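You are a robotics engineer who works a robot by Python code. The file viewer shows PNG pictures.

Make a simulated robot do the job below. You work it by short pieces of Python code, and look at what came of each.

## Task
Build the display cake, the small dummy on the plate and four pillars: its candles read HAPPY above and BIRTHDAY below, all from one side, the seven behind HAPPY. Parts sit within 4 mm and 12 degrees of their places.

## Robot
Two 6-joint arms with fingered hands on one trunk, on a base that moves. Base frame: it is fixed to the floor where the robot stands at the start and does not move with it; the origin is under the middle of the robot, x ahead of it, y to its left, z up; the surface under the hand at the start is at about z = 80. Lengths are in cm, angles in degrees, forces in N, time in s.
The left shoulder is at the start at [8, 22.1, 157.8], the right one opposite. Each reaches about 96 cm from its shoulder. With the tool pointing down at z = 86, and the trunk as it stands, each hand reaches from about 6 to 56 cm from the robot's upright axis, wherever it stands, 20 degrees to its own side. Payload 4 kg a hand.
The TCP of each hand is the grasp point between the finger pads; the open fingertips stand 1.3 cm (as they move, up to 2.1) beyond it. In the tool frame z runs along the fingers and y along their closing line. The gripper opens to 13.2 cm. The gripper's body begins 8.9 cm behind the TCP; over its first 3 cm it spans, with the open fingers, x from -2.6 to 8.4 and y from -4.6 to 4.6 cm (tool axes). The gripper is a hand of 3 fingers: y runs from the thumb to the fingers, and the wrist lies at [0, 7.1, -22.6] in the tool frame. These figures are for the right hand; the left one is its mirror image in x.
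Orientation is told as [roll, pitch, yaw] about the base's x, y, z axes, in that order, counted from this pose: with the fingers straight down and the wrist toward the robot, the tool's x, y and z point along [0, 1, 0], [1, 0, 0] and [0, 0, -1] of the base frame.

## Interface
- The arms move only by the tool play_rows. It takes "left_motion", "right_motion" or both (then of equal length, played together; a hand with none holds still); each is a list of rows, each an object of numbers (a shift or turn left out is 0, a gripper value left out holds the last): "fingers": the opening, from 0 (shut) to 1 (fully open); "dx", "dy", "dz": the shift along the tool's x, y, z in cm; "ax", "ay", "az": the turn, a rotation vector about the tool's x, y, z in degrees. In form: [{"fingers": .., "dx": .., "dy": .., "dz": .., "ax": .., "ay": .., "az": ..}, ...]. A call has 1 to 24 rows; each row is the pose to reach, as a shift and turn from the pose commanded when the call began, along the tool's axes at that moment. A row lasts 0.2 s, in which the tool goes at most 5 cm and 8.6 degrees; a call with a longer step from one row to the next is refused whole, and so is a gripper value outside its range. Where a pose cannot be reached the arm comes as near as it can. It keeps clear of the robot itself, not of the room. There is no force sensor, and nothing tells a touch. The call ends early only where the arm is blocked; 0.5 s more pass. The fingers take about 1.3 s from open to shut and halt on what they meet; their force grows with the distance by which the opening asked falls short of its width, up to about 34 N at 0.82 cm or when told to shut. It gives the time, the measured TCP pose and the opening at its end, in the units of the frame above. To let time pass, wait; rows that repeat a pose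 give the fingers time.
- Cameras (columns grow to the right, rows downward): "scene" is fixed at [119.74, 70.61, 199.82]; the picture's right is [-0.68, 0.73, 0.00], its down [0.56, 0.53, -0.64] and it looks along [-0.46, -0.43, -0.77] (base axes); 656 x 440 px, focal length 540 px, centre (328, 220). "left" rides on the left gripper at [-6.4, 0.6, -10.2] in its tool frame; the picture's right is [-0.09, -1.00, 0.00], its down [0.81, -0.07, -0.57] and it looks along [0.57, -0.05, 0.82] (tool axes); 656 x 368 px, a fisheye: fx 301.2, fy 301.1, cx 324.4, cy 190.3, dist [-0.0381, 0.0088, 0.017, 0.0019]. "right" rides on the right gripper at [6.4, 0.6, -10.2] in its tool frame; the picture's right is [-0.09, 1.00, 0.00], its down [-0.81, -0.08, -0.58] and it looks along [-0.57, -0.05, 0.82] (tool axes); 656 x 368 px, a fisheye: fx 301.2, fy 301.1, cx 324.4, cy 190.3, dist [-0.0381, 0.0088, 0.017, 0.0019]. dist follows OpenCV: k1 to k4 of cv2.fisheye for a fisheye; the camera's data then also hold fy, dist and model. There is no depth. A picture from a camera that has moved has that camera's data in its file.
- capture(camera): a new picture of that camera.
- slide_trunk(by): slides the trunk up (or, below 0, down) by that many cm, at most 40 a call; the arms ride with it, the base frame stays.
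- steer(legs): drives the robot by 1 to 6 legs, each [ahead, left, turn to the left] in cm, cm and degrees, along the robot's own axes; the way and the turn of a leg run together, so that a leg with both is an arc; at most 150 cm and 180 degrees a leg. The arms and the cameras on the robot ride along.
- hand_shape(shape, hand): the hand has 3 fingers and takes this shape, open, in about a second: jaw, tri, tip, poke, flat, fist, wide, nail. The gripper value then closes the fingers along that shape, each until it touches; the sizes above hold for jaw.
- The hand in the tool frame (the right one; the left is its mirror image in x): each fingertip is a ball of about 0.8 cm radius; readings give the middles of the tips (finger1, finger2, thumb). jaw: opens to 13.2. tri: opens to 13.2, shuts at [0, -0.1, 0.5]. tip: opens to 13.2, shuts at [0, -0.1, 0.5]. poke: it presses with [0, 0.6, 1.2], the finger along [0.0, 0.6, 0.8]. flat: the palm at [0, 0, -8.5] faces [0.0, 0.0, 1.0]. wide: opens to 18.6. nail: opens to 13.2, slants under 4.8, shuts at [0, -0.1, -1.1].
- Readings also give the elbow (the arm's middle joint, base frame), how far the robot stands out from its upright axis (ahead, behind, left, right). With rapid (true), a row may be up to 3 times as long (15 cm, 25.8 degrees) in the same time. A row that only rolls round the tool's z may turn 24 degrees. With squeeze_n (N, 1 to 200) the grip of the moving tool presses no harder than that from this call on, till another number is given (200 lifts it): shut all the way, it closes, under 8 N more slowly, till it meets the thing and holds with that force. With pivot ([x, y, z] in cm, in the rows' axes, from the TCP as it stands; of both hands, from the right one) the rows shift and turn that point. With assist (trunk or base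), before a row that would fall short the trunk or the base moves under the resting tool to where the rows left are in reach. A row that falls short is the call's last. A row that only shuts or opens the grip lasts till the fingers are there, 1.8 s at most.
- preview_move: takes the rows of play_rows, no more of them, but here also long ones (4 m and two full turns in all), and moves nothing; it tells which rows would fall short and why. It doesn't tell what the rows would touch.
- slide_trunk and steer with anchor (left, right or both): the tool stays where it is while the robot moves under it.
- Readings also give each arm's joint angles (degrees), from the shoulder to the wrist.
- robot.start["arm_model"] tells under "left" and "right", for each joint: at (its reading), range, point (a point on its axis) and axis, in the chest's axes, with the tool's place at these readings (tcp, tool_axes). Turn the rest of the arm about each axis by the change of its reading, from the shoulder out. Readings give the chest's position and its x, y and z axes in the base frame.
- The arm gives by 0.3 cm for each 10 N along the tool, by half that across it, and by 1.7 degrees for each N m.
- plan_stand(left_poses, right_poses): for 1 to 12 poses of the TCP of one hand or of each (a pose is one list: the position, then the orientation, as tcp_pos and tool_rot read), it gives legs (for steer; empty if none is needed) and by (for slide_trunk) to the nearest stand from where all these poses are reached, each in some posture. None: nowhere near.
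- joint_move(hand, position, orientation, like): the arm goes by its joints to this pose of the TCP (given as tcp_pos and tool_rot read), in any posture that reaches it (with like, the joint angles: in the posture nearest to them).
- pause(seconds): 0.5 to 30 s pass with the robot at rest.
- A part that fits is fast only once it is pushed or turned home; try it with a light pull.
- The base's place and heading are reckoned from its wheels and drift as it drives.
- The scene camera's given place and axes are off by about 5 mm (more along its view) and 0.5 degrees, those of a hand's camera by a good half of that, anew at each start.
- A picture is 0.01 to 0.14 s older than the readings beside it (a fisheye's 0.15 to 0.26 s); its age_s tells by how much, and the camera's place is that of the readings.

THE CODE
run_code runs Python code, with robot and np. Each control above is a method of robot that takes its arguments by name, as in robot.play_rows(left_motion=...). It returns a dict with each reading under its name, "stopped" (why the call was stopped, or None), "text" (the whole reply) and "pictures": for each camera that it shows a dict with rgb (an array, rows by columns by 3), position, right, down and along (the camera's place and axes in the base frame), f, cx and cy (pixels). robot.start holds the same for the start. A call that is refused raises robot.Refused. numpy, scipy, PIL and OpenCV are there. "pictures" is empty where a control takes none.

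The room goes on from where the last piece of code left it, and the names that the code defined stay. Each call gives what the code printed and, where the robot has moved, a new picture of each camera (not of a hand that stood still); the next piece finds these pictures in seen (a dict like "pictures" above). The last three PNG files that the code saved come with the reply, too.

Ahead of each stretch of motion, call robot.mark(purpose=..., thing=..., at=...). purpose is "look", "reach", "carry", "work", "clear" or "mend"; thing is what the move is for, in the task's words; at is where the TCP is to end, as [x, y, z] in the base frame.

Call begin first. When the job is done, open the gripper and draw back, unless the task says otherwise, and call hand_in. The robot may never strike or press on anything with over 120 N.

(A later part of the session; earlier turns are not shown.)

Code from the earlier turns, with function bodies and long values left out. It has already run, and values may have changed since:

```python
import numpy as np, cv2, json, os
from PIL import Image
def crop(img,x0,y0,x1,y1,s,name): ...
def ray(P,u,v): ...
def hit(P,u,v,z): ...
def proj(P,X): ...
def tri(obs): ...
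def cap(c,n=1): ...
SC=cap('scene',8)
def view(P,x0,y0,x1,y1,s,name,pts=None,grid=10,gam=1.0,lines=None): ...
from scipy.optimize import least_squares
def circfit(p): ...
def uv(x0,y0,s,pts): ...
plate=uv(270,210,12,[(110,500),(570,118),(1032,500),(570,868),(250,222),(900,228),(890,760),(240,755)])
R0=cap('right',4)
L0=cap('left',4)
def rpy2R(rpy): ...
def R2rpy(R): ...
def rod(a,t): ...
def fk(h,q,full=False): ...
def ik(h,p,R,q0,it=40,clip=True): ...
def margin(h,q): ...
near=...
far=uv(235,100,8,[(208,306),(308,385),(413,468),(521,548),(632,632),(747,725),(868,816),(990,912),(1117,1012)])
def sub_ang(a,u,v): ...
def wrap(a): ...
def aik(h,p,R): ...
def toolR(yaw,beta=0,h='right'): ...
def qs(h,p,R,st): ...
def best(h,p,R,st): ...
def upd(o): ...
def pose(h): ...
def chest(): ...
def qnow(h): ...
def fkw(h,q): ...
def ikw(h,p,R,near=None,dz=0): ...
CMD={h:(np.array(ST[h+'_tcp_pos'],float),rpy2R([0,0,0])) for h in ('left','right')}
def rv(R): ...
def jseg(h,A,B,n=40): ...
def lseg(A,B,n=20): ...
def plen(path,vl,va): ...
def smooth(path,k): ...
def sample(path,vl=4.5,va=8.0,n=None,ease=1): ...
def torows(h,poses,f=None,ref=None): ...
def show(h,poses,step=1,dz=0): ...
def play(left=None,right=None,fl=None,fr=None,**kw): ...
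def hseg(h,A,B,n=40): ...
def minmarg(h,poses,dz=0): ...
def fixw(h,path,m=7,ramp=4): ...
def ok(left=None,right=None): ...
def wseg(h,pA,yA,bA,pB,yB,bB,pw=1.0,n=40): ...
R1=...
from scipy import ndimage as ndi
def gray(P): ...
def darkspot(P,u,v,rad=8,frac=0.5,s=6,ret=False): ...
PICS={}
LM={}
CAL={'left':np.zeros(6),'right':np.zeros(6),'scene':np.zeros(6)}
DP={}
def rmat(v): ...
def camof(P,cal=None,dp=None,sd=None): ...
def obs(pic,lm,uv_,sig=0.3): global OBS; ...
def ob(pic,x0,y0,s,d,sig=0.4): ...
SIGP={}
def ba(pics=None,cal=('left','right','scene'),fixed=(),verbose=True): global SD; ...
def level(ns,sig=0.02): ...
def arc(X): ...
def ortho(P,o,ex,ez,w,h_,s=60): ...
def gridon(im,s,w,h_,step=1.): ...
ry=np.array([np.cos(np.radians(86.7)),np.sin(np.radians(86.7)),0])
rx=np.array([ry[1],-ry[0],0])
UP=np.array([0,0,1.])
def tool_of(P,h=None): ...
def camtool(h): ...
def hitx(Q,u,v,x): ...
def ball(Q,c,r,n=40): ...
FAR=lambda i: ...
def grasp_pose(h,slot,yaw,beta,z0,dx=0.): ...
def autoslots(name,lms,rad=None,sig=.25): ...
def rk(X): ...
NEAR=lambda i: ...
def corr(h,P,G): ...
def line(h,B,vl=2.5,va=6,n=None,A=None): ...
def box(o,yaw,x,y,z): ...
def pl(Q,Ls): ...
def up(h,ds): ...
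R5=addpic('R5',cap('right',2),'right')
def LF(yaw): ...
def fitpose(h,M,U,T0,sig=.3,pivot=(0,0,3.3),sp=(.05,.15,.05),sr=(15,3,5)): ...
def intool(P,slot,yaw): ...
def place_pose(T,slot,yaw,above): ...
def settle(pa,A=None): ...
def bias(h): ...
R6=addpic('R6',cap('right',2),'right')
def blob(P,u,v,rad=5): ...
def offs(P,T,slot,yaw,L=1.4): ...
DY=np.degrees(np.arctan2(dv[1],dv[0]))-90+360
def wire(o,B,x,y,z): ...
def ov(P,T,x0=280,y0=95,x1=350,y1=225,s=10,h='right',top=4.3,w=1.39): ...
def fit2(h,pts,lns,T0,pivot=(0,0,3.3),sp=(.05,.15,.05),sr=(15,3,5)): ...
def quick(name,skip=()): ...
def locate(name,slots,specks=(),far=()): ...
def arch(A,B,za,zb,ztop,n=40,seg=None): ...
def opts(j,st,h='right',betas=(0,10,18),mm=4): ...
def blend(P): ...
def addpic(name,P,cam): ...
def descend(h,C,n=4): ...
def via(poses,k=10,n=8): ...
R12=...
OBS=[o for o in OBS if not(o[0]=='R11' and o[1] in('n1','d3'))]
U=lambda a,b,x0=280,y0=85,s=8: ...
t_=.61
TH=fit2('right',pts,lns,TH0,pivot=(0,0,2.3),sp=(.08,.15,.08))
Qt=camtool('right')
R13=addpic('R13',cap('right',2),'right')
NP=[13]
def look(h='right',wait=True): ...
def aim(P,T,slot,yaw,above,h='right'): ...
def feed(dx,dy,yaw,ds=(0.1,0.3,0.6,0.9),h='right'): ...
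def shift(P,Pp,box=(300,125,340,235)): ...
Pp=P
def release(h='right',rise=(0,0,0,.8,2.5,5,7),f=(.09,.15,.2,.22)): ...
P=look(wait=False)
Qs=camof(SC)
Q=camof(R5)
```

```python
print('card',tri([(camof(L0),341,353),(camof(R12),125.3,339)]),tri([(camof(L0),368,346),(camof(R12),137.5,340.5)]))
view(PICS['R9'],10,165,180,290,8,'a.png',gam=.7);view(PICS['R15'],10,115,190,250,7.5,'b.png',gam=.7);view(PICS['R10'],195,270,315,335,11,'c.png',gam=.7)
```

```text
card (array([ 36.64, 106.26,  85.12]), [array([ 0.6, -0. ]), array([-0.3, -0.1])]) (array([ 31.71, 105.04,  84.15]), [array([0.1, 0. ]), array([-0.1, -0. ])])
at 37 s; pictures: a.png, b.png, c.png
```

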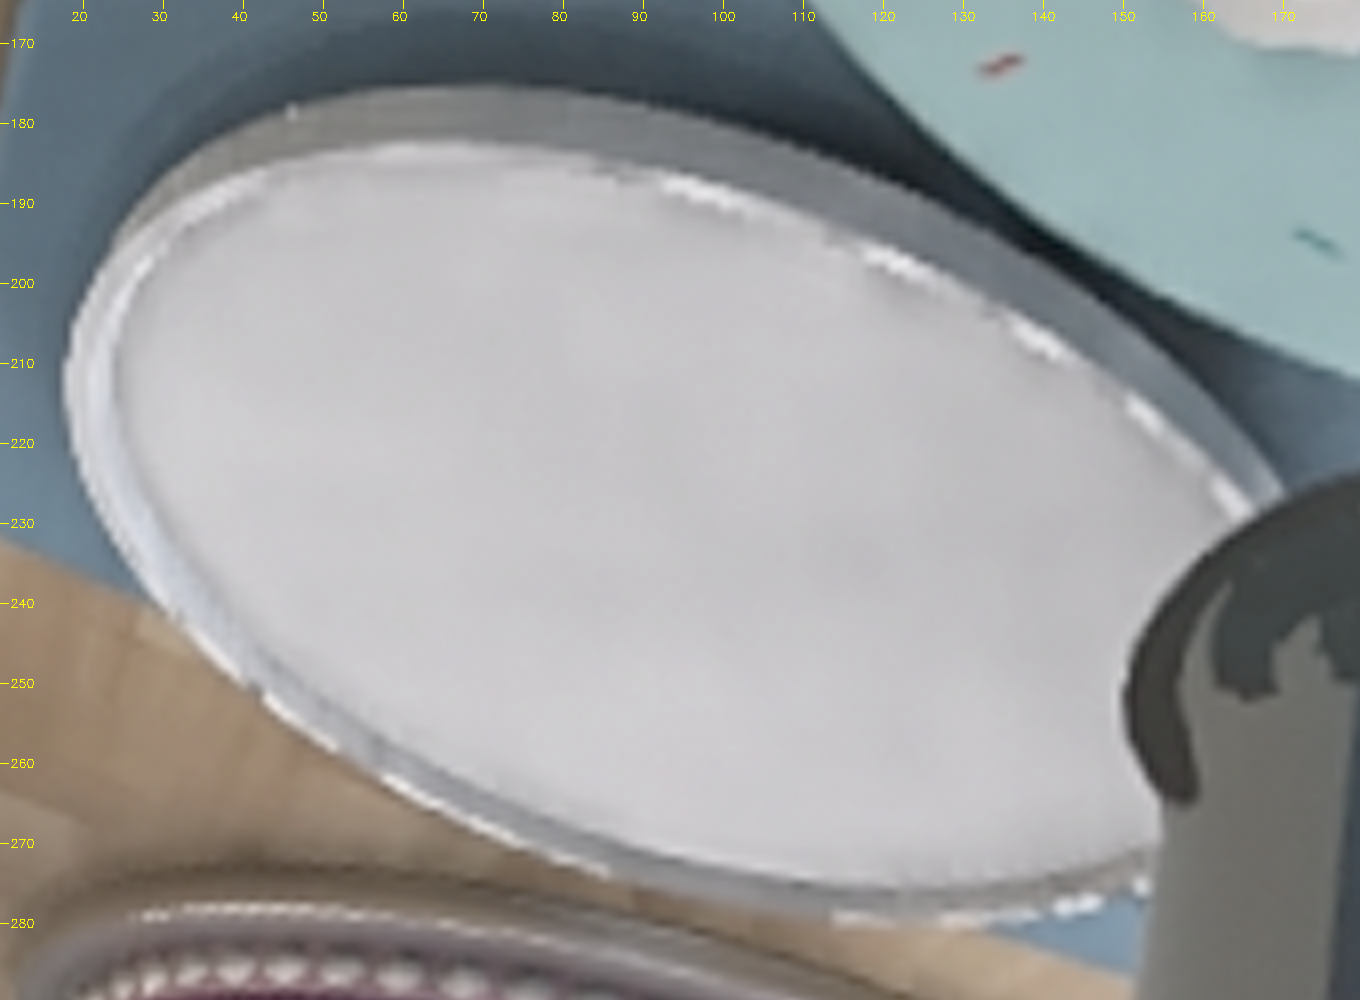

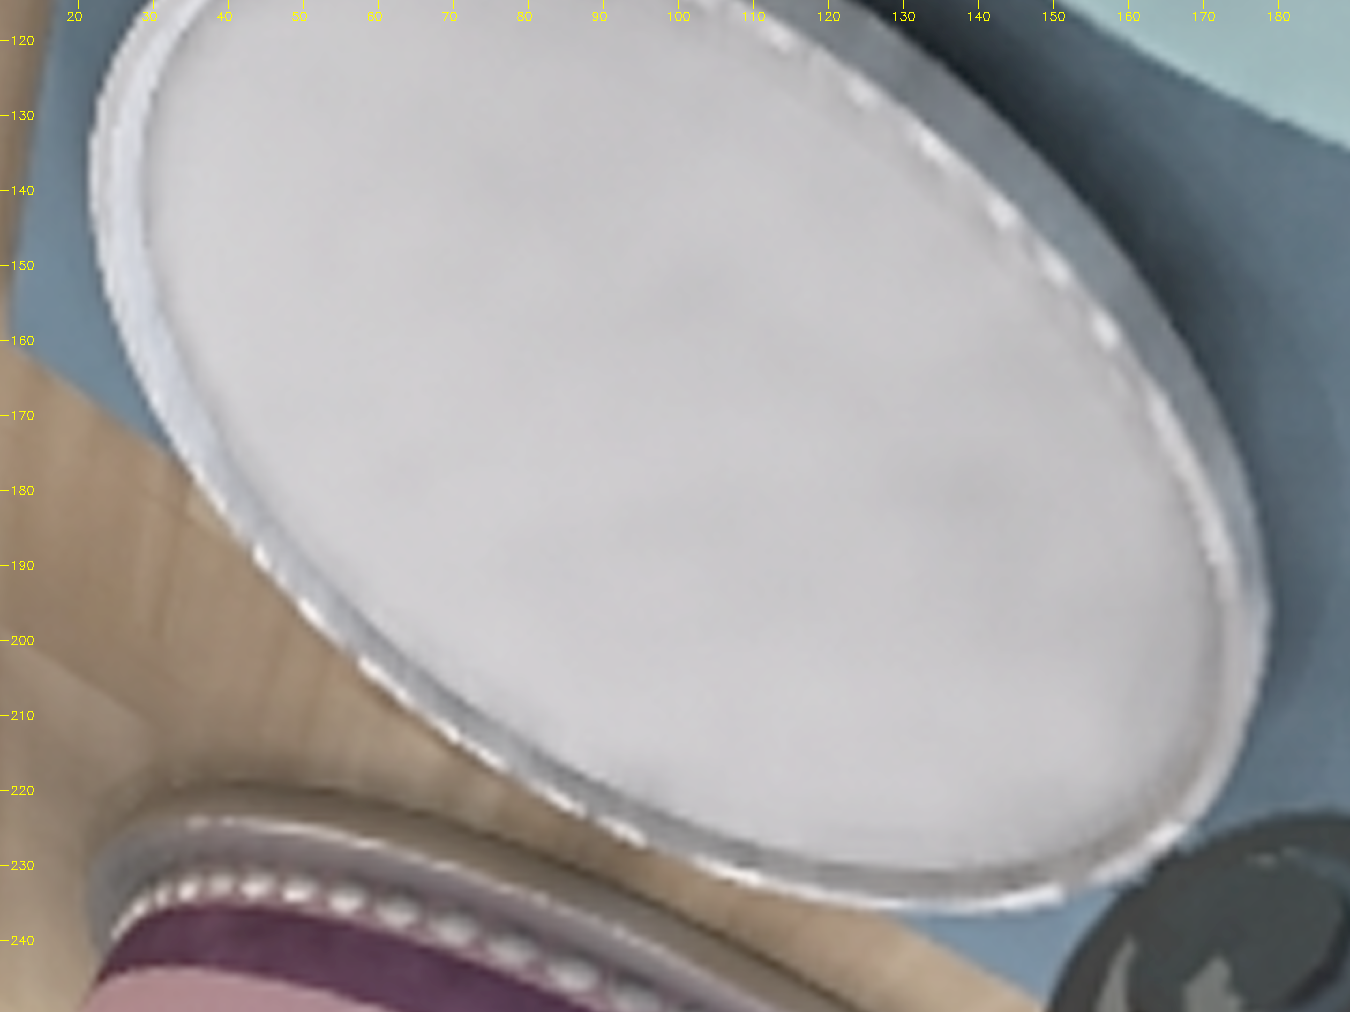

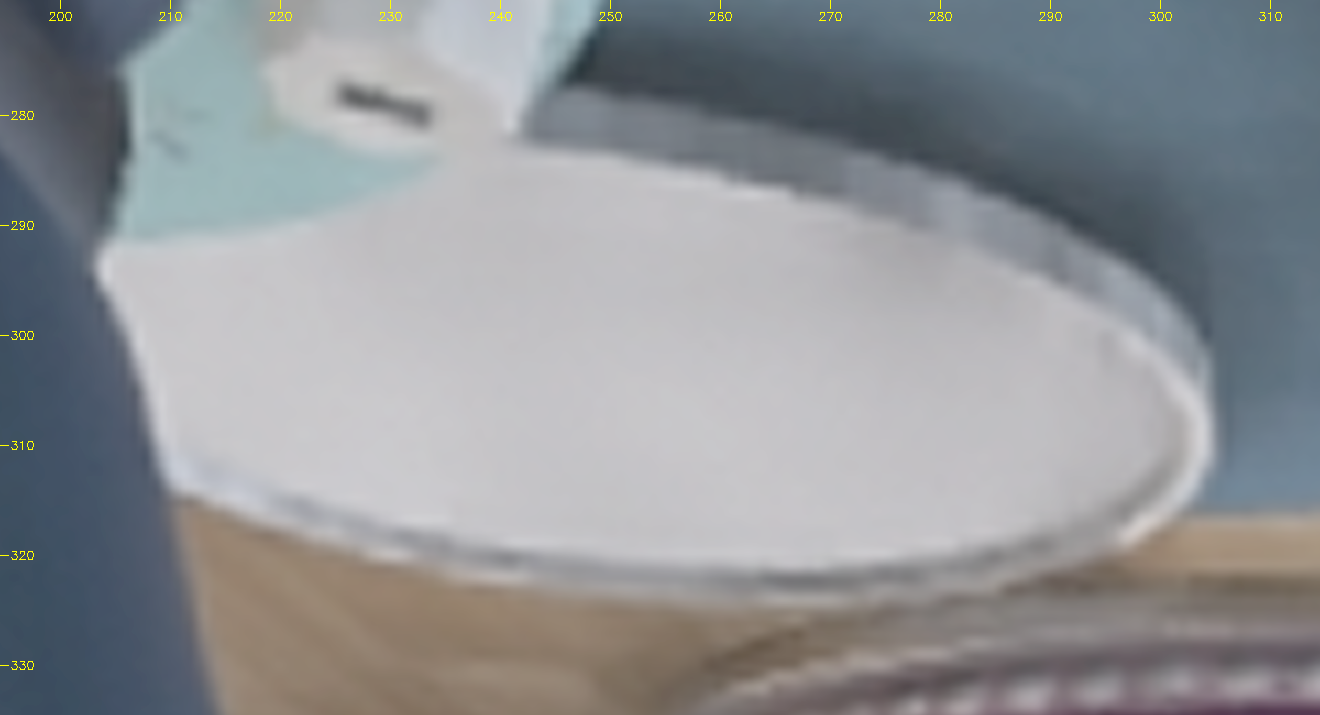

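```python
ba(verbose=False);print(CAL)
def ringfit(D,x0,fix={}):
    "D: list of (picture, pixels, index of ring); x = cx, cy, then r,z per ring"
    def f(x):
        r=[]
        for P,px,i in D:
            Q=camof(P)
            for u,v in px:
                t=np.linspace(0,2*np.pi,721);C=proj(Q,np.c_[x[0]+x[2+2*i]*np.cos(t),x[1]+x[2+2*i]*np.sin(t),np.full(721,x[3+2*i])])
                j=np.argmin(np.linalg.norm(C[:-1]-[u,v],axis=1));d=C[j+1]-C[j];d/=np.linalg.norm(d);e=np.array([u,v])-C[j];r.append(d[0]*e[1]-d[1]*e[0])
        for (a,b),w in fix.items(): r.append((x[a]-x[b])*w)
        return np.array(r)
    s=least_squares(f,x0,diff_step=1e-5);print(s.x,'rms',np.sqrt(np.mean(s.fun**2)));return s.x
D_=[(PICS['R9'],uv(10,165,8,[(63,380),(95,510),(230,678),(430,802),(600,876),(930,927),(1090,912),(440,143),(700,178),(1040,320),(200,190)]),0),
    (PICS['R9'],uv(10,165,8,[(480,84),(300,105),(750,128),(1000,232),(1200,390)]),1),
    (PICS['R15'],uv(10,115,7.5,[(90,170),(170,440),(365,667),(630,842),(940,912),(1150,850),(940,128),(1105,305)]),0),
    (PICS['R15'],uv(10,115,7.5,[(1000,130),(1150,305),(1250,490)]),1),
    (SC,plate,0),(SC,uv(270,210,12,[(570,887)]),1),
    (R1,uv(0,0,2.2,[(34,270),(120,129),(165,459),(62,385)]),0)]
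PL=ringfit(D_,[58.8,10,10.4,83,10.4,82],{(2,4):10})
print('mat',tri([(camof(SC),163,168.3),(camof(R0),392,226)]),tri([(camof(SC),311,306),(camof(PICS['R9']),6.5,230)]))
def specks(P,c,r,z,avoid,rav=2.2):
    "small coloured marks on a cake's top"
    Q=camof(P);a=P['f32'];bg=np.stack([ndi.median_filter(a[...,i],15) for i in range(3)],-1);d=np.linalg.norm(a-bg,axis=2)
    lab,n=ndi.label(d>16);out=[]
    for i,s in enumerate(ndi.find_objects(lab)):
        m=lab[s]==i+1
        if not 6<=m.sum()<=70 or d[s][m].max()<32 or max(m.shape)>14: continue
        w=(d[s]-12)*m;yy,xx=np.mgrid[s];u=(w*xx).sum()/w.sum();v=(w*yy).sum()/w.sum()
        if not(8<u<648 and 8<v<360): continue
        ring=a[max(0,s[0].start-3):s[0].stop+3,max(0,s[1].start-3):s[1].stop+3];edge=np.r_[ring[0],ring[-1],ring[:,0],ring[:,-1]]
        if edge.std(0).max()>7: continue
        if ray(Q,u,v)[2]>-0.35: continue
        X=hit(Q,u,v,z)
        if np.linalg.norm(X[:2]-c)<r and all(np.linalg.norm(X[:2]-q[:2])>1.5 for q in avoid): out.append((X,np.array([u,v])))
    return out
DC=LM['d2'][:2]+(LM['d5']-LM['d2'])[:2]/np.linalg.norm((LM['d5']-LM['d2'])[:2])*2.2;print(DC)
def mapspecks(names,c,r,z,avoid,pre):
    F=[(n_,X,u) for n_ in names for X,u in specks(PICS[n_],c,r,z,avoid)];used=set();k=len([n_ for n_ in LM if n_.startswith(pre)]);new=[]
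    for i,(n_,X,u) in enumerate(F):
        if i in used: continue
        g=[j for j in range(len(F)) if j not in used and np.linalg.norm(F[j][1]-X)<0.13];used|=set(g)
        if len({F[j][0] for j in g})>=2 and not any(np.linalg.norm(LM[q]-X)<.2 for q in LM):
            nm=pre+str(k);k+=1;LM[nm]=np.mean([F[j][1] for j in g],0);new.append(nm)
            for j in g: obs(F[j][0],nm,F[j][2],.4)
    return new
zt=np.mean([LM['s%d'%i][2] for i in range(9)]);print(zt)
DS=mapspecks(['R1','R6','R7','R8','R9','R13','R14','R15'],DC,8.6,zt,[LM['d%d'%i] for i in range(6)],'t');print(len(DS))
DS+=['s1','s3','s4','s5'];level(DS,.04)
ba(verbose=False);print(CAL,[LM['d%d'%i] for i in range(6)])
```

```text
{'left': array([ 0.08, -0.01, -0.1 ,  0.02,  0.02,  0.01]), 'right': array([ 0.16, -0.19, -0.18, -0.04, -0.06,  0.04]), 'scene': array([-0.17,  0.17, -0.03, -0.15,  0.15,  0.08])}
[59.31 10.15 10.24 82.77 10.22 81.9 ] rms 0.584734171448236
mat (array([ 68.73, -46.77,  81.37]), [array([-0.5, -0.6]), array([-0.3, -1.9])]) (array([71.69, 20.25, 80.68]), [array([ 1.3, -0.9]), array([-2.2, -2.1])])
[ 57.51 -16.84]
87.92038988334811
28
{'left': array([ 0.08, -0.01, -0.1 ,  0.02,  0.02,  0.01]), 'right': array([ 0.16, -0.18, -0.17, -0.  , -0.06,  0.05]), 'scene': array([-0.18,  0.17, -0.  , -0.15,  0.15,  0.07])} [array([ 50.49, -14.14,  89.59]), array([ 53.32, -16.36,  89.59]), array([ 56.15, -18.57,  89.59]), array([ 58.98, -20.79,  89.59]), array([ 61.81, -23.  ,  89.59]), array([ 60.33, -13.23,  89.59])]
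at 37 s; pictures: none, as the robot has not moved
```

```python
NEAR=lambda i:LM['f0']+rx*(-7.5)+ry*(SP*(i-1)-0.03)+[0,0,-1.53]
FAR=lambda i:LM['f0']+ry*SP*i
# rack direction and spacing from the scene picture
Qs=camof(SC)
Xn=np.array([hit(Qs,u,v,LM['n1'][2]-0.9) for u,v in near]);Xf=np.array([hit(Qs,u,v,LM['f0'][2]-0.9) for u,v in far])
for X in (Xn,Xf):
    d=np.polyfit(np.arange(len(X)),X[:,:2],1)[0];print(np.linalg.norm(d),np.degrees(np.arctan2(d[1],d[0])))
print(LM['f1']-LM['f0'],rk(LM['n1']))
SP=6.22
cc,cr,_=circfit([LM['c%d'%i] for i in range(8)]);CY=[np.degrees(np.arctan2(*(LM['c%d'%i][:2]-cc)[::-1]))%360 for i in range(8)]
JOBS={'B':([NEAR(4)],LM['c0'],CY[0]),'I':([FAR(8)],LM['c1'],CY[1]),'R':([NEAR(0)],LM['c2'],CY[2]),'T':([NEAR(9)],LM['c3'],CY[3]),'H':([NEAR(3)],LM['c4'],CY[4]),'D':([NEAR(2)],LM['c5'],CY[5]),
 'A':([NEAR(5)],LM['c6'],CY[6]),'Y':([NEAR(7)],LM['c7'],CY[7]),'a':([FAR(3)],LM['d1'],DY),'p':([NEAR(8)],LM['d3'],DY),'y':([FAR(6)],LM['d4'],DY),'7':([FAR(4)],LM['d5'],DY)}
for bx in (4,8,12):
 for by in (35,38,41):
  for cz in (153,149,145):
    print(bx,by,cz,' '.join('%s:%s'%(j,(lambda o:'/'.join(str(x[2]+x[3]) for x in o if x[0]<100) or '-')(opts(j,(bx,by,0,cz),betas=(0,6,12,18)))) for j in 'apy7YAD'))
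```

```text
6.188576993885364 86.7568741613575
6.19592791056667 86.76780884250141
[0.34 6.2  0.  ] [-7.51 -0.02 -1.59]
4 35 153 a:18/12/6/0 p:6 y:- 7:12/18/6/0 Y:6/12/18/0 A:18/12/6 D:-
4 35 149 a:12/18/6/0 p:12/6 y:0 7:12/18/6/0 Y:6/12/18/0 A:18/12/6 D:-
4 35 145 a:6/0 p:18/12/6 y:6/0 7:12/6/0 Y:6/12/18/0 A:- D:-
4 38 153 a:12/18/6/0 p:0 y:- 7:6/12/18/0 Y:6/0/12/18 A:18/12/6/0 D:-
4 38 149 a:12/6/18/0 p:6/0 y:0 7:12/6/18/0 Y:6/0/12/18 A:18/12/6/0 D:-
4 38 145 a:6/0 p:12/6/0 y:0 7:6/12/0 Y:6/0/12/18 A:18/12/6/0 D:-
4 41 153 a:6/12/0 p:- y:- 7:6/0/12 Y:0/6/12/18 A:18/12/6/0 D:-
4 41 149 a:6/12/0/18 p:0 y:- 7:0/6/12/18 Y:0/6/12/18 A:18/12/6/0 D:-
4 41 145 a:0/6 p:6/0 y:- 7:0/6/12/18 Y:0/6/12/18 A:18/12/6/0 D:-
8 35 153 a:12/18/6/0 p:12/6 y:6/0 7:12/18/6/0 Y:0/6/12/18 A:18/12 D:-
8 35 149 a:6/0 p:18/12/6 y:12/6/0 7:12/6/0 Y:0/6/12/18 A:18 D:-
8 35 145 a:- p:18/12/6 y:12/6/0 7:0 Y:0/6/12/18 A:- D:-
8 38 153 a:12/18/6/0 p:6/0 y:0 7:6/12/18/0 Y:0/6/12/18 A:18/12/6/0 D:-
8 38 149 a:6/0 p:12/6/0 y:6/0 7:12/6/0 Y:0/6/12/18 A:18/12/6 D:-
8 38 145 a:- p:18/12/6/0 y:6/0 7:0 Y:0/6/12/18 A:18/12 D:-
8 41 153 a:6/12/0/18 p:0 y:- 7:6/12/0/18 Y:0/6/12/18 A:18/12/6/0 D:-
8 41 149 a:6/0 p:6/0 y:0 7:6/12/0/18 Y:0/6/12/18 A:18/12/6/0 D:-
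8 41 145 a:- p:12/6/0 y:6/0 7:0 Y:0/6/12/18 A:18/12/6/0 D:-
12 35 153 a:12/6/0 p:18/12/6/0 y:12/6/0 7:12/6/0 Y:0/6/18/12 A:18 D:-
12 35 149 a:0 p:18/12/6/0 y:18/12/6/0 7:0 Y:0/6/12/18 A:- D:-
12 35 145 a:- p:0 y:12/6/0 7:- Y:0/6/12/18 A:- D:-
12 38 153 a:12/6/0 p:12/6/0 y:6/0 7:6/12/0 Y:18/12/0/6 A:18/12 D:-
12 38 149 a:0 p:18/12/6/0 y:12/6/0 7:0 Y:18/0/6/12 A:18/12 D:-
12 38 145 a:- p:0 y:12/6/0 7:- Y:0/18/6/12 A:- D:-
12 41 153 a:12/0/6 p:6/0 y:0 7:0/6/12/18 Y:18/12/0/6 A:18/12/6/0 D:-
12 41 149 a:0 p:12/6/0 y:6/0 7:0 Y:18/6/12/0 A:18/12/6/0 D:-
12 41 145 a:- p:0 y:6/12/0 7:- Y:18/0/6/12 A:18/12/6 D:-
at 37 s; pictures: none, as the robot has not moved
```

```python
SP=6.2;a_=np.radians(86.76);ry=np.array([np.cos(a_),np.sin(a_),0]);rx=np.array([ry[1],-ry[0],0]);RK=176.76
NEAR=lambda i:LM['f0']+rx*(-7.5)+ry*(SP*(i-1)-0.02)+[0,0,-1.56]
for cz in (152,150):print(cz,' '.join('%s:%s'%(j,(lambda o:'/'.join(str(x[2]+x[3]) for x in o if x[0]<100) or '-')(opts(j,(8,37.5,0,cz),betas=(0,3,6,9,12,18)))) for j in 'apy7YAD'))
for q in ([70,-25,120,25,-70,40],[70,-30,125,30,-70,60],[75,-20,120,20,-80,20]):
    p,R=fkw('left',np.array(q,float));ps=fk('left',q,True)[2]+chest()[0];print(q,p,R2rpy(R),'elbow',ps[2],'wrist',ps[4])
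qL=np.array([72,-25,125,20,-70,20.])
BL=fkw('left',qL);print(BL[0],R2rpy(BL[1]))
qa=ikw('left',*CMD['left']);path=[CMD['left']]+[fkw('left',qa+(qL-qa)*np.array([t,t,t**.8,t,t,t])) for t in np.linspace(0,1,41)[1:]]
pl_=sample(path,4.2,8);show('left',pl_)
WR=(np.array([42.5,-15.5,99.5]),toolR(203,10))
pr=sample(lseg(CMD['right'],WR),n=len(pl_));show('right',pr,3)
ok(left=pl_,right=pr)
```

```text
152 a:9/12/18/6/0/3 p:12/9/6/3/0 y:3/0 7:12/3/6/9/18/0 Y:0/3/6/9/12/18 A:18/12/9/6/3 D:-
150 a:9/12/3/6/0 p:12/9/6/3/0 y:6/3/0 7:9/12/3/6/18/0 Y:0/3/6/9/12/18 A:18/12/9/6/3 D:-
[70, -25, 120, 25, -70, 40] [ 22.94  56.76 103.76] [-43.33 -33.2  140.1 ] elbow [  3.68  10.61 122.18] wrist [ 15.46  42.94 121.44]
[70, -30, 125, 30, -70, 60] [ 21.44  51.78 103.33] [-37.36 -18.37 153.16] elbow [  2.64   7.74 123.39] wrist [ 14.41  40.07 122.65]
[75, -20, 120, 20, -80, 20] [ 22.14  60.39 105.97] [-38.13 -45.78 121.5 ] elbow [  5.54  13.33 121.24] wrist [ 14.42  46.5  123.5 ]
[ 23.23  59.56 109.74] [-49.92 -51.03 130.73]
0 [44.64 60.22 98.94] [ 2. -3.  1.] (array([  41.,   32.,   55.,  -26., -113.,  -44.]), np.float64(1.7))
1 [44.64 61.6  99.04] [ 5. -9.  5.] (array([  43.,   28.,   61.,  -24., -111.,  -40.]), np.float64(4.2))
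2 [44.1  62.69 98.91] [  8. -14.   9.] (array([  45.,   25.,   66.,  -21., -108.,  -36.]), np.float64(6.9))
3 [43.26 63.54 98.83] [  9. -20.  13.] (array([  47.,   21.,   72.,  -18., -105.,  -32.]), np.float64(9.7))
4 [42.18 64.18 98.88] [ 10. -26.  18.] (array([  49.,   17.,   77.,  -15., -102.,  -28.]), np.float64(12.5))
5 [40.92 64.62 99.09] [ 11. -31.  23.] (array([  51.,   14.,   82.,  -12., -100.,  -24.]), np.float64(15.4))
6 [39.52 64.86 99.46] [ 10. -37.  29.] (array([ 53.,  10.,  87.,  -9., -97., -19.]), np.float64(18.3))
7 [ 37.99  64.92 100.01] [  8. -42.  35.] (array([ 55.,   6.,  91.,  -5., -94., -15.]), np.float64(21.2))
8 [ 36.38  64.82 100.71] [  5. -46.  43.] (array([ 57.,   2.,  95.,  -2., -91., -11.]), np.float64(24.1))
9 [ 34.68  64.54 101.56] [  1. -50.  52.] (array([ 59.,  -1., 100.,   1., -88.,  -7.]), np.float64(26.9))
10 [ 32.94  64.12 102.55] [ -5. -54.  62.] (array([ 61.,  -5., 104.,   4., -85.,  -2.]), np.float64(29.8))
11 [ 31.16  63.56 103.66] [-13. -56.  74.] (array([ 63.,  -9., 108.,   7., -82.,   2.]), np.float64(32.6))
12 [ 29.37  62.86 104.87] [-22. -57.  88.] (array([ 65., -12., 112.,  10., -80.,   6.]), np.float64(35.1))
13 [ 27.58  62.04 106.17] [-31. -57. 101.] (array([ 67., -16., 116.,  13., -77.,  10.]), np.float64(31.3))
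14 [ 25.81  61.12 107.55] [-39. -55. 114.] (array([ 69., -20., 119.,  16., -74.,  14.]), np.float64(27.5))
15 [ 24.08  60.1  108.99] [-47. -53. 125.] (array([ 71., -23., 123.,  19., -71.,  18.]), np.float64(23.8))
16 [ 23.23  59.56 109.74] [-50. -51. 131.] (array([ 72., -25., 125.,  20., -70.,  20.]), np.float64(22.0))
0 [ 50.59 -14.34 101.96] [ -13.   -2. -126.] (array([  1.,   8.,  94.,  37., -86., 133.]), np.float64(28.7))
3 [ 49.02 -14.56 101.48] [ -12.   -1. -132.] (array([  1.,   3.,  98.,  36., -83., 137.]), np.float64(32.4))
6 [ 47.46 -14.79 101.01] [ -12.   -1. -138.] (array([  1.,  -1., 102.,  34., -79., 141.]), np.float64(30.7))
9 [ 45.89 -15.01 100.53] [ -11.   -1. -144.] (array([  1.,  -5., 105.,  31., -75., 146.]), np.float64(26.2))
12 [ 44.33 -15.24 100.06] [ -11.   -0. -150.] (array([  1.,  -8., 108.,  28., -70., 151.]), np.float64(21.3))
15 [ 42.76 -15.46  99.58] [ -10.   -0. -156.] (array([  0., -12., 111.,  25., -66., 156.]), np.float64(15.9))
16 [ 42.5 -15.5  99.5] [ -10.   -0. -157.] (array([ -0., -13., 112.,  24., -65., 157.]), np.float64(14.9))
left 17 rows (np.float64(1.7), 0) every row is in reach
right 17 rows (np.float64(14.9), 16) every row is in reach
at 37 s; pictures: scene
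```

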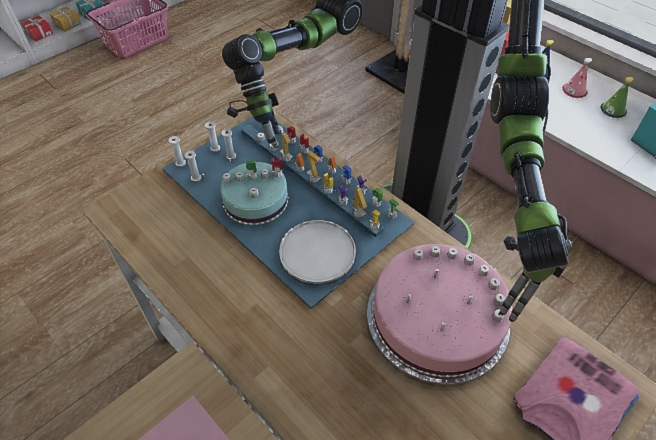

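```python
BL=(np.array([15.,45.,104.]),rpy2R([0,0,-165]));qL=ikw('left',*BL);print(qL)
path=[CMD['left']]+[fkw('left',qa+(qL-qa)*np.array([t,t,t**.7,t,t,t])) for t in np.linspace(0,1,61)[1:-1]]+[BL]
pl_=sample(path,4.5,8.3);show('left',pl_,2);print(len(pl_))
```

```text
[ 89.09 -26.33 129.52  38.14 -90.19 110.55]
0 [44.81 60.44 99.44] [ 2. -3.  2.] (array([  41.,   32.,   55.,  -26., -114.,  -43.]), np.float64(1.1))
2 [ 44.53  63.8  101.06] [  9. -12.  12.] (array([  44.,   28.,   65.,  -22., -112.,  -33.]), np.float64(2.7))
4 [ 42.37  66.22 101.71] [ 12. -21.  25.] (array([  48.,   24.,   73.,  -17., -110.,  -21.]), np.float64(4.5))
6 [ 39.23  67.84 102.09] [ 12. -28.  39.] (array([  52.,   19.,   80.,  -12., -109.,   -9.]), np.float64(6.4))
8 [ 35.46  68.6  102.31] [  8. -34.  56.] (array([  56.,   14.,   86.,   -7., -107.,    4.]), np.float64(8.3))
10 [ 31.39  68.46 102.37] [  3. -37.  74.] (array([  60.,   10.,   92.,   -2., -105.,   16.]), np.float64(10.2))
12 [ 27.28  67.44 102.31] [ -4. -38.  93.] (array([  63.,    5.,   98.,    4., -103.,   28.]), np.float64(12.1))
14 [ 23.42  65.55 102.15] [-10. -36. 112.] (array([  67.,    0.,  103.,    9., -101.,   41.]), np.float64(14.0))
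16 [ 20.04  62.9  101.96] [-14. -31. 129.] (array([ 71.,  -4., 108.,  14., -99.,  53.]), np.float64(15.9))
18 [ 17.35  59.62 101.84] [-16. -25. 145.] (array([ 75.,  -9., 113.,  19., -97.,  65.]), np.float64(17.8))
20 [ 15.48  55.89 101.89] [-14. -18. 159.] (array([ 79., -14., 117.,  24., -95.,  77.]), np.float64(19.7))
22 [ 14.51  51.91 102.25] [-11. -11. 172.] (array([ 83., -18., 122.,  29., -93.,  89.]), np.float64(21.6))
24 [ 14.47  47.89 103.05] [  -6.   -4. -175.] (array([ 86., -23., 126.,  34., -92., 102.]), np.float64(20.7))
26 [ 15.  45. 104.] [   0.    0. -165.] (array([ 89., -26., 130.,  38., -90., 111.]), np.float64(17.5))
27
at 37 s; pictures: none, as the robot has not moved
```

```python
BL=(np.array([15.,45.5,103.]),rpy2R([-5,-5,172]));qL=ikw('left',*BL);print(qL)
path=[CMD['left']]+[fkw('left',qa+(qL-qa)*np.array([t,t,t**.7,t,t,t])) for t in np.linspace(0,1,61)[1:-1]]+[BL]
pl_=sample(path,4.5,8.3);print(len(pl_),min(p[2] for p,_ in pl_))
pr=sample(lseg(CMD['right'],WR),n=len(pl_))
if ok(left=pl_,right=pr):
    robot.mark(purpose='reach',thing='candle A',at=[41.0,-15.0,86.5])
    play(left=pl_,right=pr,fl=np.linspace(1,.22,len(pl_)))
    Pa=look()
    o=upd(robot.steer(legs=[[8.3,37.5,0]],anchor='right'));print(o['text'])
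```

```text
[ 85.19 -24.48 127.42  35.63 -98.57  91.67]
24 99.4875071625105
left 24 rows (np.float64(1.0), 0) every row is in reach
right 24 rows (np.float64(14.9), 23) every row is in reach
left t 43.0 at [ 14.87  45.55 103.17] [-5.1, -4.8, 172.0] err [-0.13  0.05  0.17] [ 0.07 -0.21 -0.01] gap 2.86 q [  86.  -24.  128.   36. -100.   91.] chest [0.18, 0.02, 157.67]
right t 43.0 at [ 42.24 -15.67  99.47] [-10.0, -0.1, -156.9] err [-0.26 -0.17 -0.03] [-0.04  0.09  0.1 ] gap 2.88 q [  0. -14. 112.  24. -65. 157.] chest [0.18, 0.02, 157.67]
STOPPED: stopped in leg 1: the robot was blocked (the scanner: something stands in the base's way); the commanded pose is now the measured one t: 49.4
left_tcp_pos: [17.47, 57.44, 103.19]
left_tool_rot: [-5.1, -4.8, 171.9]
left_finger_gap: 2.86
left_shape: jaw
left_fingertips: [[-1.22, 2.15, 0.48], [1.24, 2.25, 0.5], [-0.09, -2.46, 0.37]]
left_joint angles: [86.4, -24.3, 0.0, 127.6, 36.0, -99.5, 90.9]
left_elbow: [9.58, 21.86, 122.07]
right_tcp_pos: [42.26, -15.64, 99.48]
right_tool_rot: [-10.0, -0.1, -156.9]
right_finger_gap: 2.88
right_shape: jaw
right_fingertips: [[1.24, 2.34, 0.54], [-1.21, 2.18, 0.6], [0.04, -2.44, 0.37]]
right_joint angles: [23.9, -13.9, 0.0, 112.5, 35.0, -77.1, 135.4]
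right_elbow: [5.83, -8.19, 120.71]
trunk t
t: 49.4
left_tcp_pos: [17.47, 57.44, 103.19]
left_tool_rot: [-5.1, -4.8, 171.9]
left_finger_gap: 2.86
left_shape: jaw
left_fingertips: [[-1.22, 2.15, 0.48], [1.24, 2.25, 0.5], [-0.09, -2.46, 0.37]]
left_joint angles: [86.4, -24.3, 0.0, 127.6, 36.0, -99.5, 90.9]
left_elbow: [9.58, 21.86, 122.07]
right_tcp_pos: [42.26, -15.64, 99.48]
right_tool_rot: [-10.0, -0.1, -156.9]
right_finger_gap: 2.88
right_shape: jaw
right_fingertips: [[1.24, 2.34, 0.54], [-1.21, 2.18, 0.6], [0.04, -2.44, 0.37]]
right_joint angles: [23.9, -13.9, 0.0, 112.5, 35.0, -77.1, 135.4]
right_elbow: [5.83, -8.19, 120.71]
trunk travel left (down, up): [-83.0, 1.0]
robot x, y, heading: [2.58, 11.88, -0.1]
stands out: [46.4, 29.0, 53.3, 40.3]
chest position: [2.77, 11.95, 157.73]
chest axes: [[1.0, -0.0006, -0.0008], [0.0006, 1.0, 0.0], [0.0008, 0.0, 1.0]]
stopped in leg 1: the robot was blocked (the scanner: something stands in the base's way); the commanded pose is now the measured one
at 49 s; pictures: scene, right, left
```

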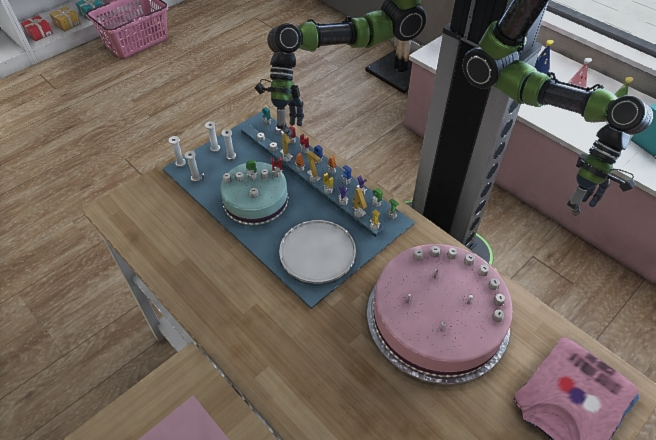

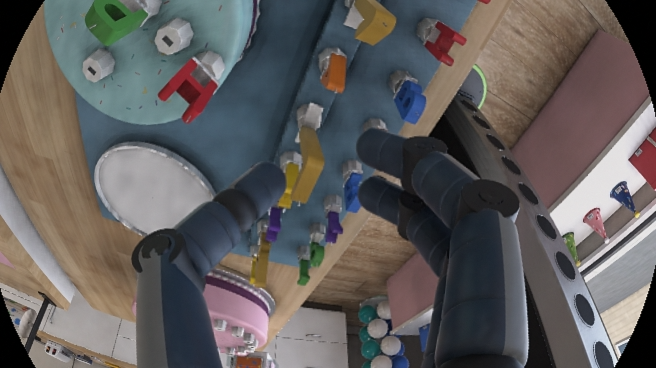

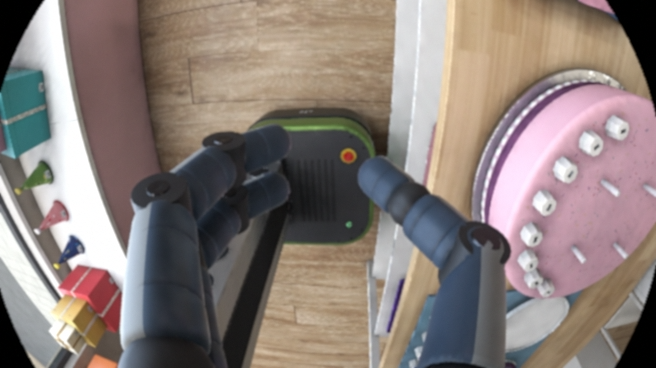

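```python
def resync():
    for h in CMD: CMD[h]=pose(h)
resync()
PLf=look('left',wait=False);Q=camof(PLf)
view(PLf,230,0,470,368,3.6,'a.png',grid=20)
for z in (10,20,30):
    print(z,'base front',[hit(Q,u,v,z)[:2] for u,v in ((374,160),(372,220))],'base sides',[hit(Q,u,v,z)[:2] for u,v in ((310,110),(320,245))],'shelf',[hit(Q,u,v,z)[:2] for u,v in ((397,5),(389,140),(377,250),(369,262),(369,360))])
for bx in (0,2):
 for by in (32,35,38,41):
  for cz in (153,149,145,141):
    print(bx,by,cz,' '.join('%s:%s'%(j,(lambda o:'/'.join(str(x[2]+x[3]) for x in o if x[0]<100) or '-')(opts(j,(bx,by,0,cz),betas=(0,6,12,18)))) for j in 'apy7YAD'))
```

```text
10 base front [array([27.33, 17.1 ]), array([ 27.38, -10.38])] base sides [array([ 4.41, 36.93]), array([  4.58, -24.18])] shelf [array([35.47, 74.33]), array([32.75, 25.15]), array([ 30.41, -27.17]), array([ 27.07, -34.65]), array([  32.82, -133.54])]
20 base front [array([26.49, 21.5 ]), array([26.54, -3.34])] base sides [array([ 5.78, 39.42]), array([  5.93, -15.81])] shelf [array([33.85, 73.22]), array([31.39, 28.77]), array([ 29.27, -18.52]), array([ 26.26, -25.28]), array([  31.46, -114.65])]
30 base front [array([25.65, 25.89]), array([25.69,  3.7 ])] base sides [array([ 7.14, 41.91]), array([ 7.28, -7.45])] shelf [array([32.23, 72.12]), array([30.03, 32.39]), array([28.14, -9.86]), array([ 25.44, -15.9 ]), array([ 30.09, -95.77])]
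0 32 153 a:18/12/6/0 p:- y:- 7:12/18/6/0 Y:18/12/6/0 A:18/12/6 D:-
0 32 149 a:18/12/6/0 p:- y:- 7:12/18/6/0 Y:18/12/6/0 A:18/12 D:-
0 32 145 a:12/18/6/0 p:- y:6 7:12/6/18/0 Y:18/12/6/0 A:- D:-
0 32 141 a:6/0 p:- y:- 7:6/12/0 Y:18/12/6/0 A:- D:-
0 35 153 a:12/6/0 p:- y:- 7:6/12/0 Y:18/12/6/0 A:18/12/6/0 D:-
0 35 149 a:12/18/6/0 p:- y:- 7:6/12/18/0 Y:18/12/6/0 A:18/12/6/0 D:-
0 35 145 a:12/18/6/0 p:- y:0 7:6/12/0/18 Y:18/12/6/0 A:18/12/0/6 D:-
0 35 141 a:6/0 p:12 y:6/0 7:0/6/12/18 Y:18/12/6/0 A:0 D:-
0 38 153 a:6/12/0 p:- y:- 7:6/0 Y:18/12/6/0 A:18/12/6/0 D:-
0 38 149 a:12/6/18/0 p:0 y:- 7:0/6/12 Y:18/12/6/0 A:18/12/6/0 D:-
0 38 145 a:6/12/18/0 p:6/0 y:- 7:0/6/12/18 Y:18/12/6/0 A:18/12/6/0 D:-
0 38 141 a:6/0 p:6 y:0 7:0/6/12/18 Y:18/12/6/0 A:18/12/6/0 D:-
0 41 153 a:0/6 p:- y:- 7:0/6 Y:18/12/6/0 A:18/12/6/0 D:-
0 41 149 a:0/6/12 p:- y:- 7:0/6 Y:18/12/6/0 A:18/12/6/0 D:-
0 41 145 a:6/12/0/18 p:0 y:- 7:0/6/12 Y:18/12/6/0 A:18/12/6/0 D:-
0 41 141 a:6/0 p:0 y:- 7:0/6/12/18 Y:18/12/6/0 A:12/18/6/0 D:-
2 32 153 a:18/12/6/0 p:- y:0 7:12/18/6/0 Y:18/12/6/0 A:18/12 D:-
2 32 149 a:18/12/6/0 p:- y:6 7:12/18/6/0 Y:18/12/6/0 A:18 D:-
2 32 145 a:12/6/0 p:18 y:6 7:12/18/6/0 Y:18/12/6/0 A:- D:-
2 32 141 a:0 p:- y:12 7:6/0 Y:18/12/6/0 A:- D:-
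2 35 153 a:12/18/6/0 p:- y:- 7:6/12/18/0 Y:18/12/6/0 A:18/12/6/0 D:-
2 35 149 a:12/18/6/0 p:6 y:0 7:12/18/6/0 Y:18/12/6/0 A:18/12/6/0 D:-
2 35 145 a:12/6/0 p:12 y:6/0 7:12/6/18/0 Y:18/12/6/0 A:18/12/6 D:-
2 35 141 a:0 p:18/12 y:6/0 7:6/0 Y:18/12/6/0 A:- D:-
2 38 153 a:6/12/0 p:- y:- 7:6/12/0 Y:12/18/6/0 A:18/12/6/0 D:-
2 38 149 a:12/6/18/0 p:0 y:- 7:6/12/0/18 Y:12/18/6/0 A:18/12/6/0 D:-
2 38 145 a:6/12/0 p:6/0 y:0 7:6/0/12/18 Y:12/18/6/0 A:18/12/6/0 D:-
2 38 141 a:0 p:12/6/0 y:0 7:0/6 Y:12/18/6/0 A:18/12/6/0 D:-
2 41 153 a:6/0 p:- y:- 7:6/0 Y:12/18/6/0 A:18/12/6/0 D:-
2 41 149 a:6/12/0 p:0 y:- 7:0/6/12 Y:12/18/6/0 A:18/12/6/0 D:-
2 41 145 a:6/12/0/18 p:0 y:- 7:6/0/12/18 Y:12/18/6/0 A:18/12/6/0 D:-
2 41 141 a:0 p:6/0 y:0 7:0/6/12/18 Y:12/18/6/0 A:18/12/6/0 D:-
at 49 s; pictures: a.png
```

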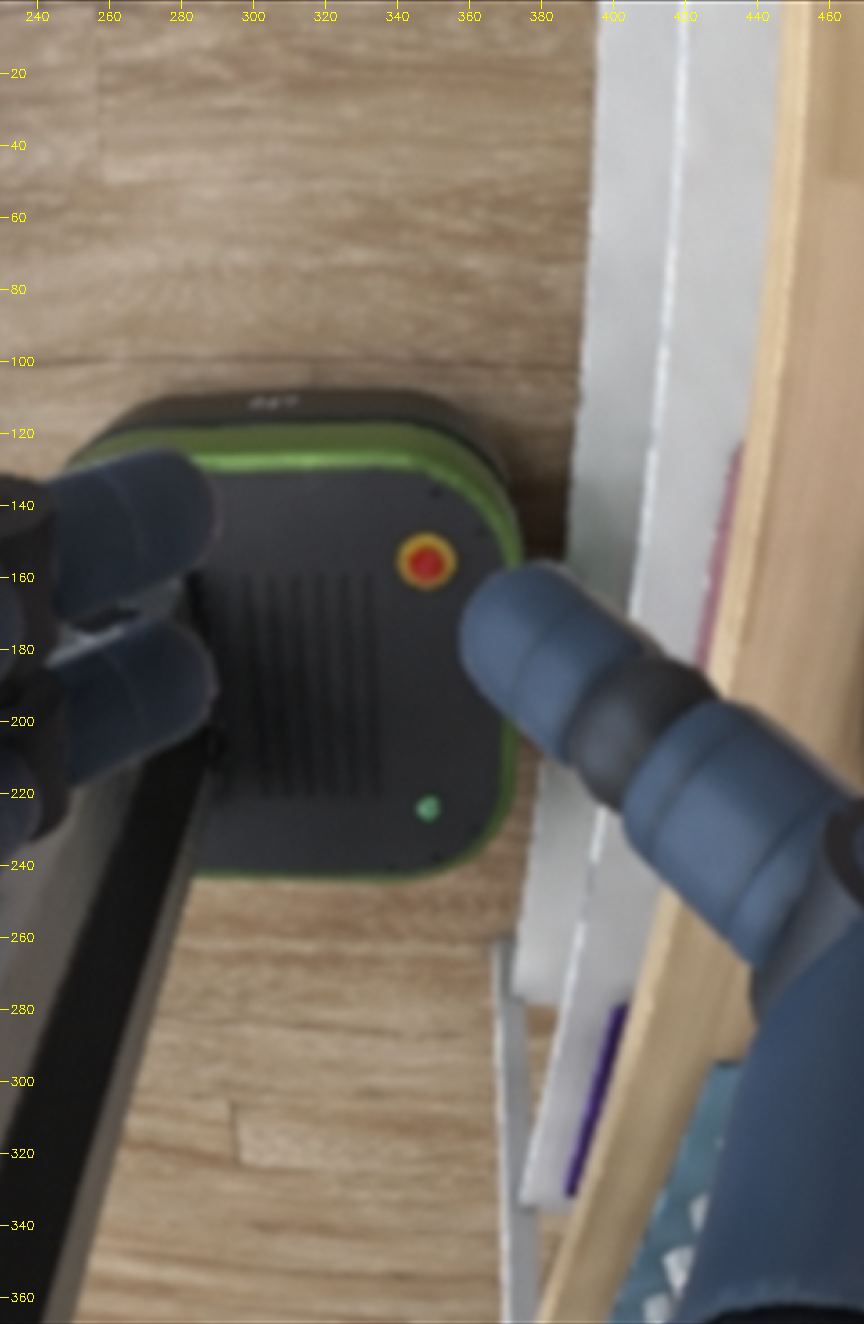

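```python
o=upd(robot.steer(legs=[[0.7,24.6,0]],anchor='right'));print(o['text']);resync()
P=look();view(P,0,0,656,368,2.2,'a.png',grid=50,pts=[proj(camof(P),LM[n_]) for n_ in ['d1','d5','d3']+DS])
```

```text
t: 55.0
left_tcp_pos: [18.48, 82.37, 103.34]
left_tool_rot: [-5.1, -4.9, 171.6]
left_finger_gap: 2.86
left_shape: jaw
left_fingertips: [[-1.22, 2.15, 0.48], [1.24, 2.25, 0.5], [-0.09, -2.46, 0.37]]
left_joint angles: [86.4, -24.3, 0.0, 127.6, 36.0, -99.5, 90.9]
left_elbow: [10.39, 47.35, 122.16]
right_tcp_pos: [42.08, -15.36, 99.58]
right_tool_rot: [-10.0, -0.1, -157.2]
right_finger_gap: 2.88
right_shape: jaw
right_fingertips: [[1.24, 2.34, 0.54], [-1.21, 2.18, 0.6], [0.04, -2.44, 0.37]]
right_joint angles: [54.5, 10.0, 0.0, 87.0, 41.1, -94.7, 110.5]
right_elbow: [16.84, 6.55, 121.77]
trunk travel left (down, up): [-83.0, 1.0]
robot x, y, heading: [3.32, 36.62, -0.2]
stands out: [45.7, 29.0, 53.2, 64.9]
chest position: [3.52, 36.98, 157.75]
chest axes: [[1.0, -0.0064, -0.001], [0.0064, 1.0, 0.0007], [0.001, -0.0007, 1.0]]
at 56 s; pictures: scene, left, a.png
```

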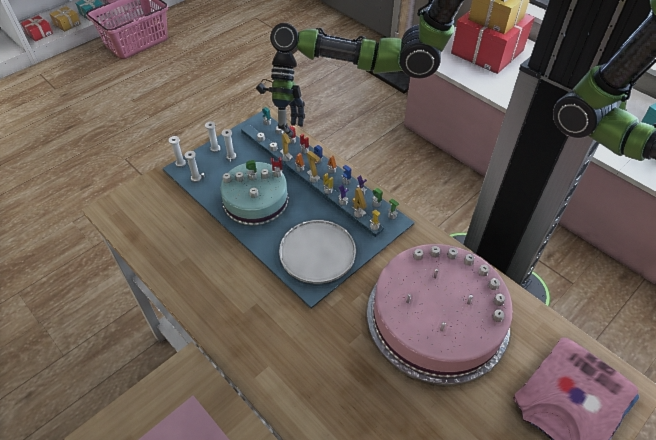

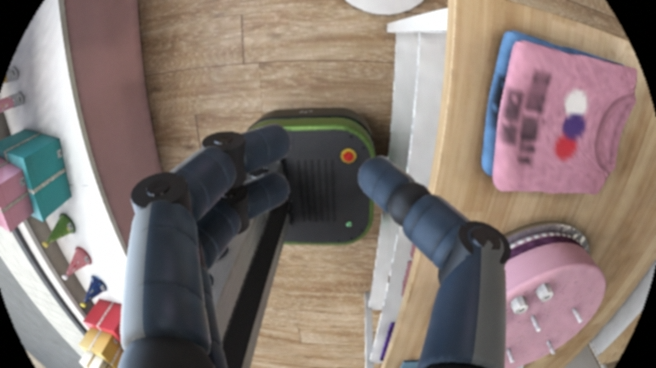

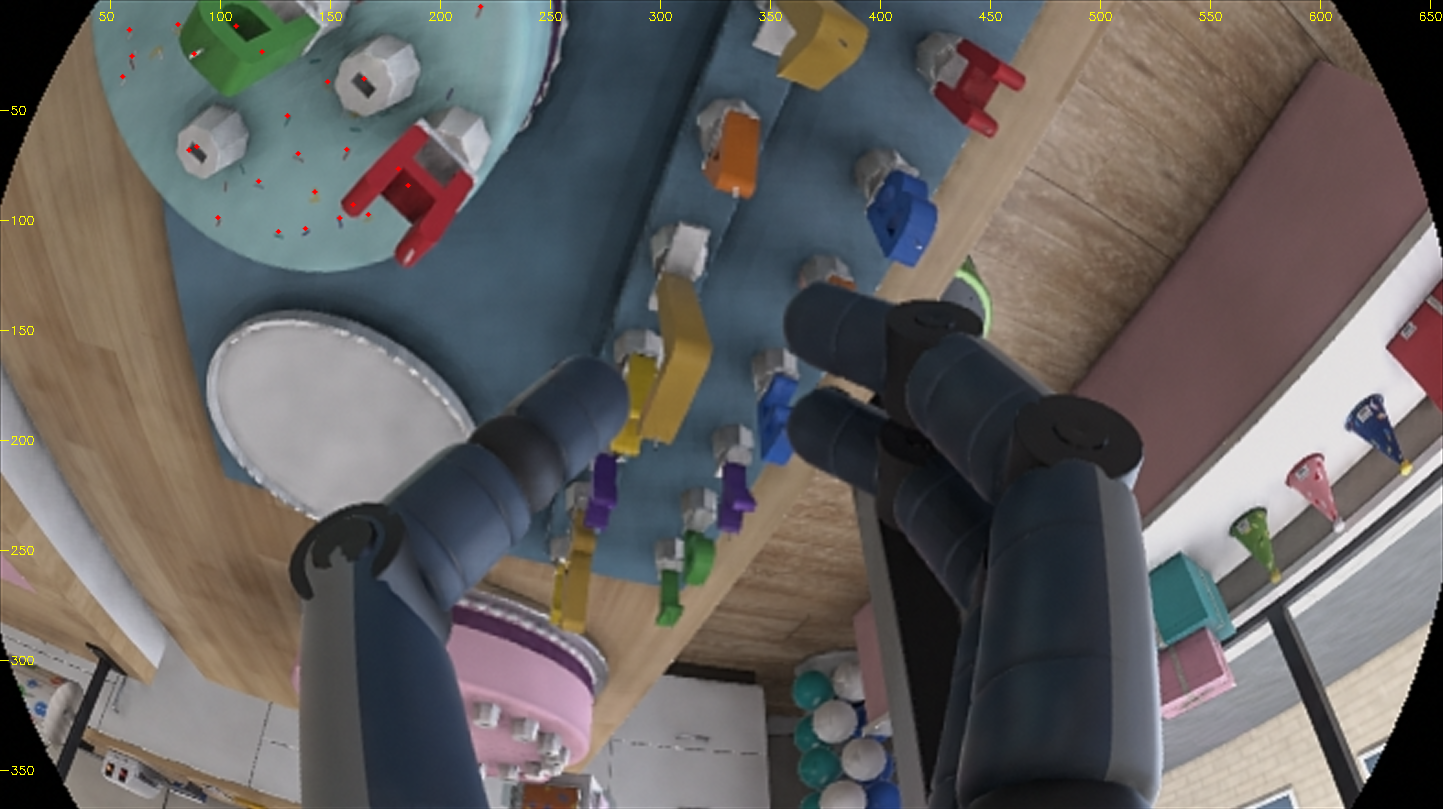

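```python
def locate2(P,slots,sp=(),loose=None,rad=None,verbose=True):
    name=P['name']
    if loose is not None: SIGP[name]=np.array([loose]*3+[loose]*3,float)
    Q=camof(P)
    for n_ in slots:
        u,v=proj(Q,LM[n_]);d=np.linalg.norm(LM[n_]-Q['position']);r=rad or int(max(5,min(14,190/d)))
        m=r*.62+1
        if m<u<655-m and m<v<367-m: obs(name,n_,darkspot(P,u,v,r),.25)
    if slots: ba([name],cal=(),fixed=set(LM),verbose=False)
    k=0
    if len(sp):
        X=np.array([LM[n_] for n_ in sp]);F=specks(P,X[:,:2].mean(0),17,X[:,2].mean(),[])
        if F:
            FU=np.array([u for _,u in F])
            for tol in (3,1.2):
                OBS[:]=[o for o in OBS if not(o[0]==name and o[1] in sp)];q=proj(camof(P),X);k=0
                for n_,qq in zip(sp,q):
                    d=np.linalg.norm(FU-qq,axis=1)
                    if d.min()<tol: obs(name,n_,FU[d.argmin()],.35);k+=1
                if any(o[0]==name for o in OBS): ba([name],cal=(),fixed=set(LM),verbose=False)
    if verbose:
        e=[proj(camof(P),LM[o[1]])-o[2] for o in OBS if o[0]==name]
        print(name,'specks',k,'marks',len(e),'rms',np.sqrt(np.mean(np.square(e))).round(2),'DP',DP[name],'sd',SD['P',name][:3])
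locate2(P,['d1','d5'],DS,.25);locate2(Pa,['d1','d5'],DS)
PB=P
def face(P,slot,side=0.6,w=4.4,h_=6,s=60,zc=2.3):
    im=ortho(P,slot+rx*side+UP*(0.3+zc-0.3),-ry,UP,w,h_,s);im=(255*(im/255.)**.75).astype(np.uint8);return gridon(im,s,w,h_)
R16=PICS['R16'];locate2(R16,['d1','f0','f1','n1'],DS,.3)
row=lambda P,L:np.hstack([face(P,s) for s in L])
Image.fromarray(np.vstack([row(R16,[FAR(3),NEAR(7),NEAR(2),NEAR(0),NEAR(8),NEAR(9)]),row(PICS['R9'],[FAR(6),NEAR(7),NEAR(2),NEAR(0),NEAR(8),NEAR(9)]),row(R1,[FAR(3),NEAR(5),NEAR(4),FAR(8),NEAR(8),NEAR(9)])])).save('a.png')
Image.fromarray(np.hstack([face(P_,FAR(4),w=7,h_=11,zc=4.3) for P_ in (R16,PICS['R9'],SC)])).save('b.png')
```

```text
R19 specks 9 marks 11 rms 0.18 DP [ 0.01 -0.2   0.08 -0.01  0.19 -0.19] sd [0.06 0.07 0.1 ]
R17 specks 9 marks 11 rms 0.18 DP [-0.01 -0.02  0.02  0.    0.03 -0.02] sd [0.03 0.03 0.04]
R16 specks 13 marks 17 rms 0.13 DP [ 0.07 -0.02 -0.14 -0.01 -0.08 -0.03] sd [0.06 0.06 0.04]
at 56 s; pictures: a.png, b.png
```

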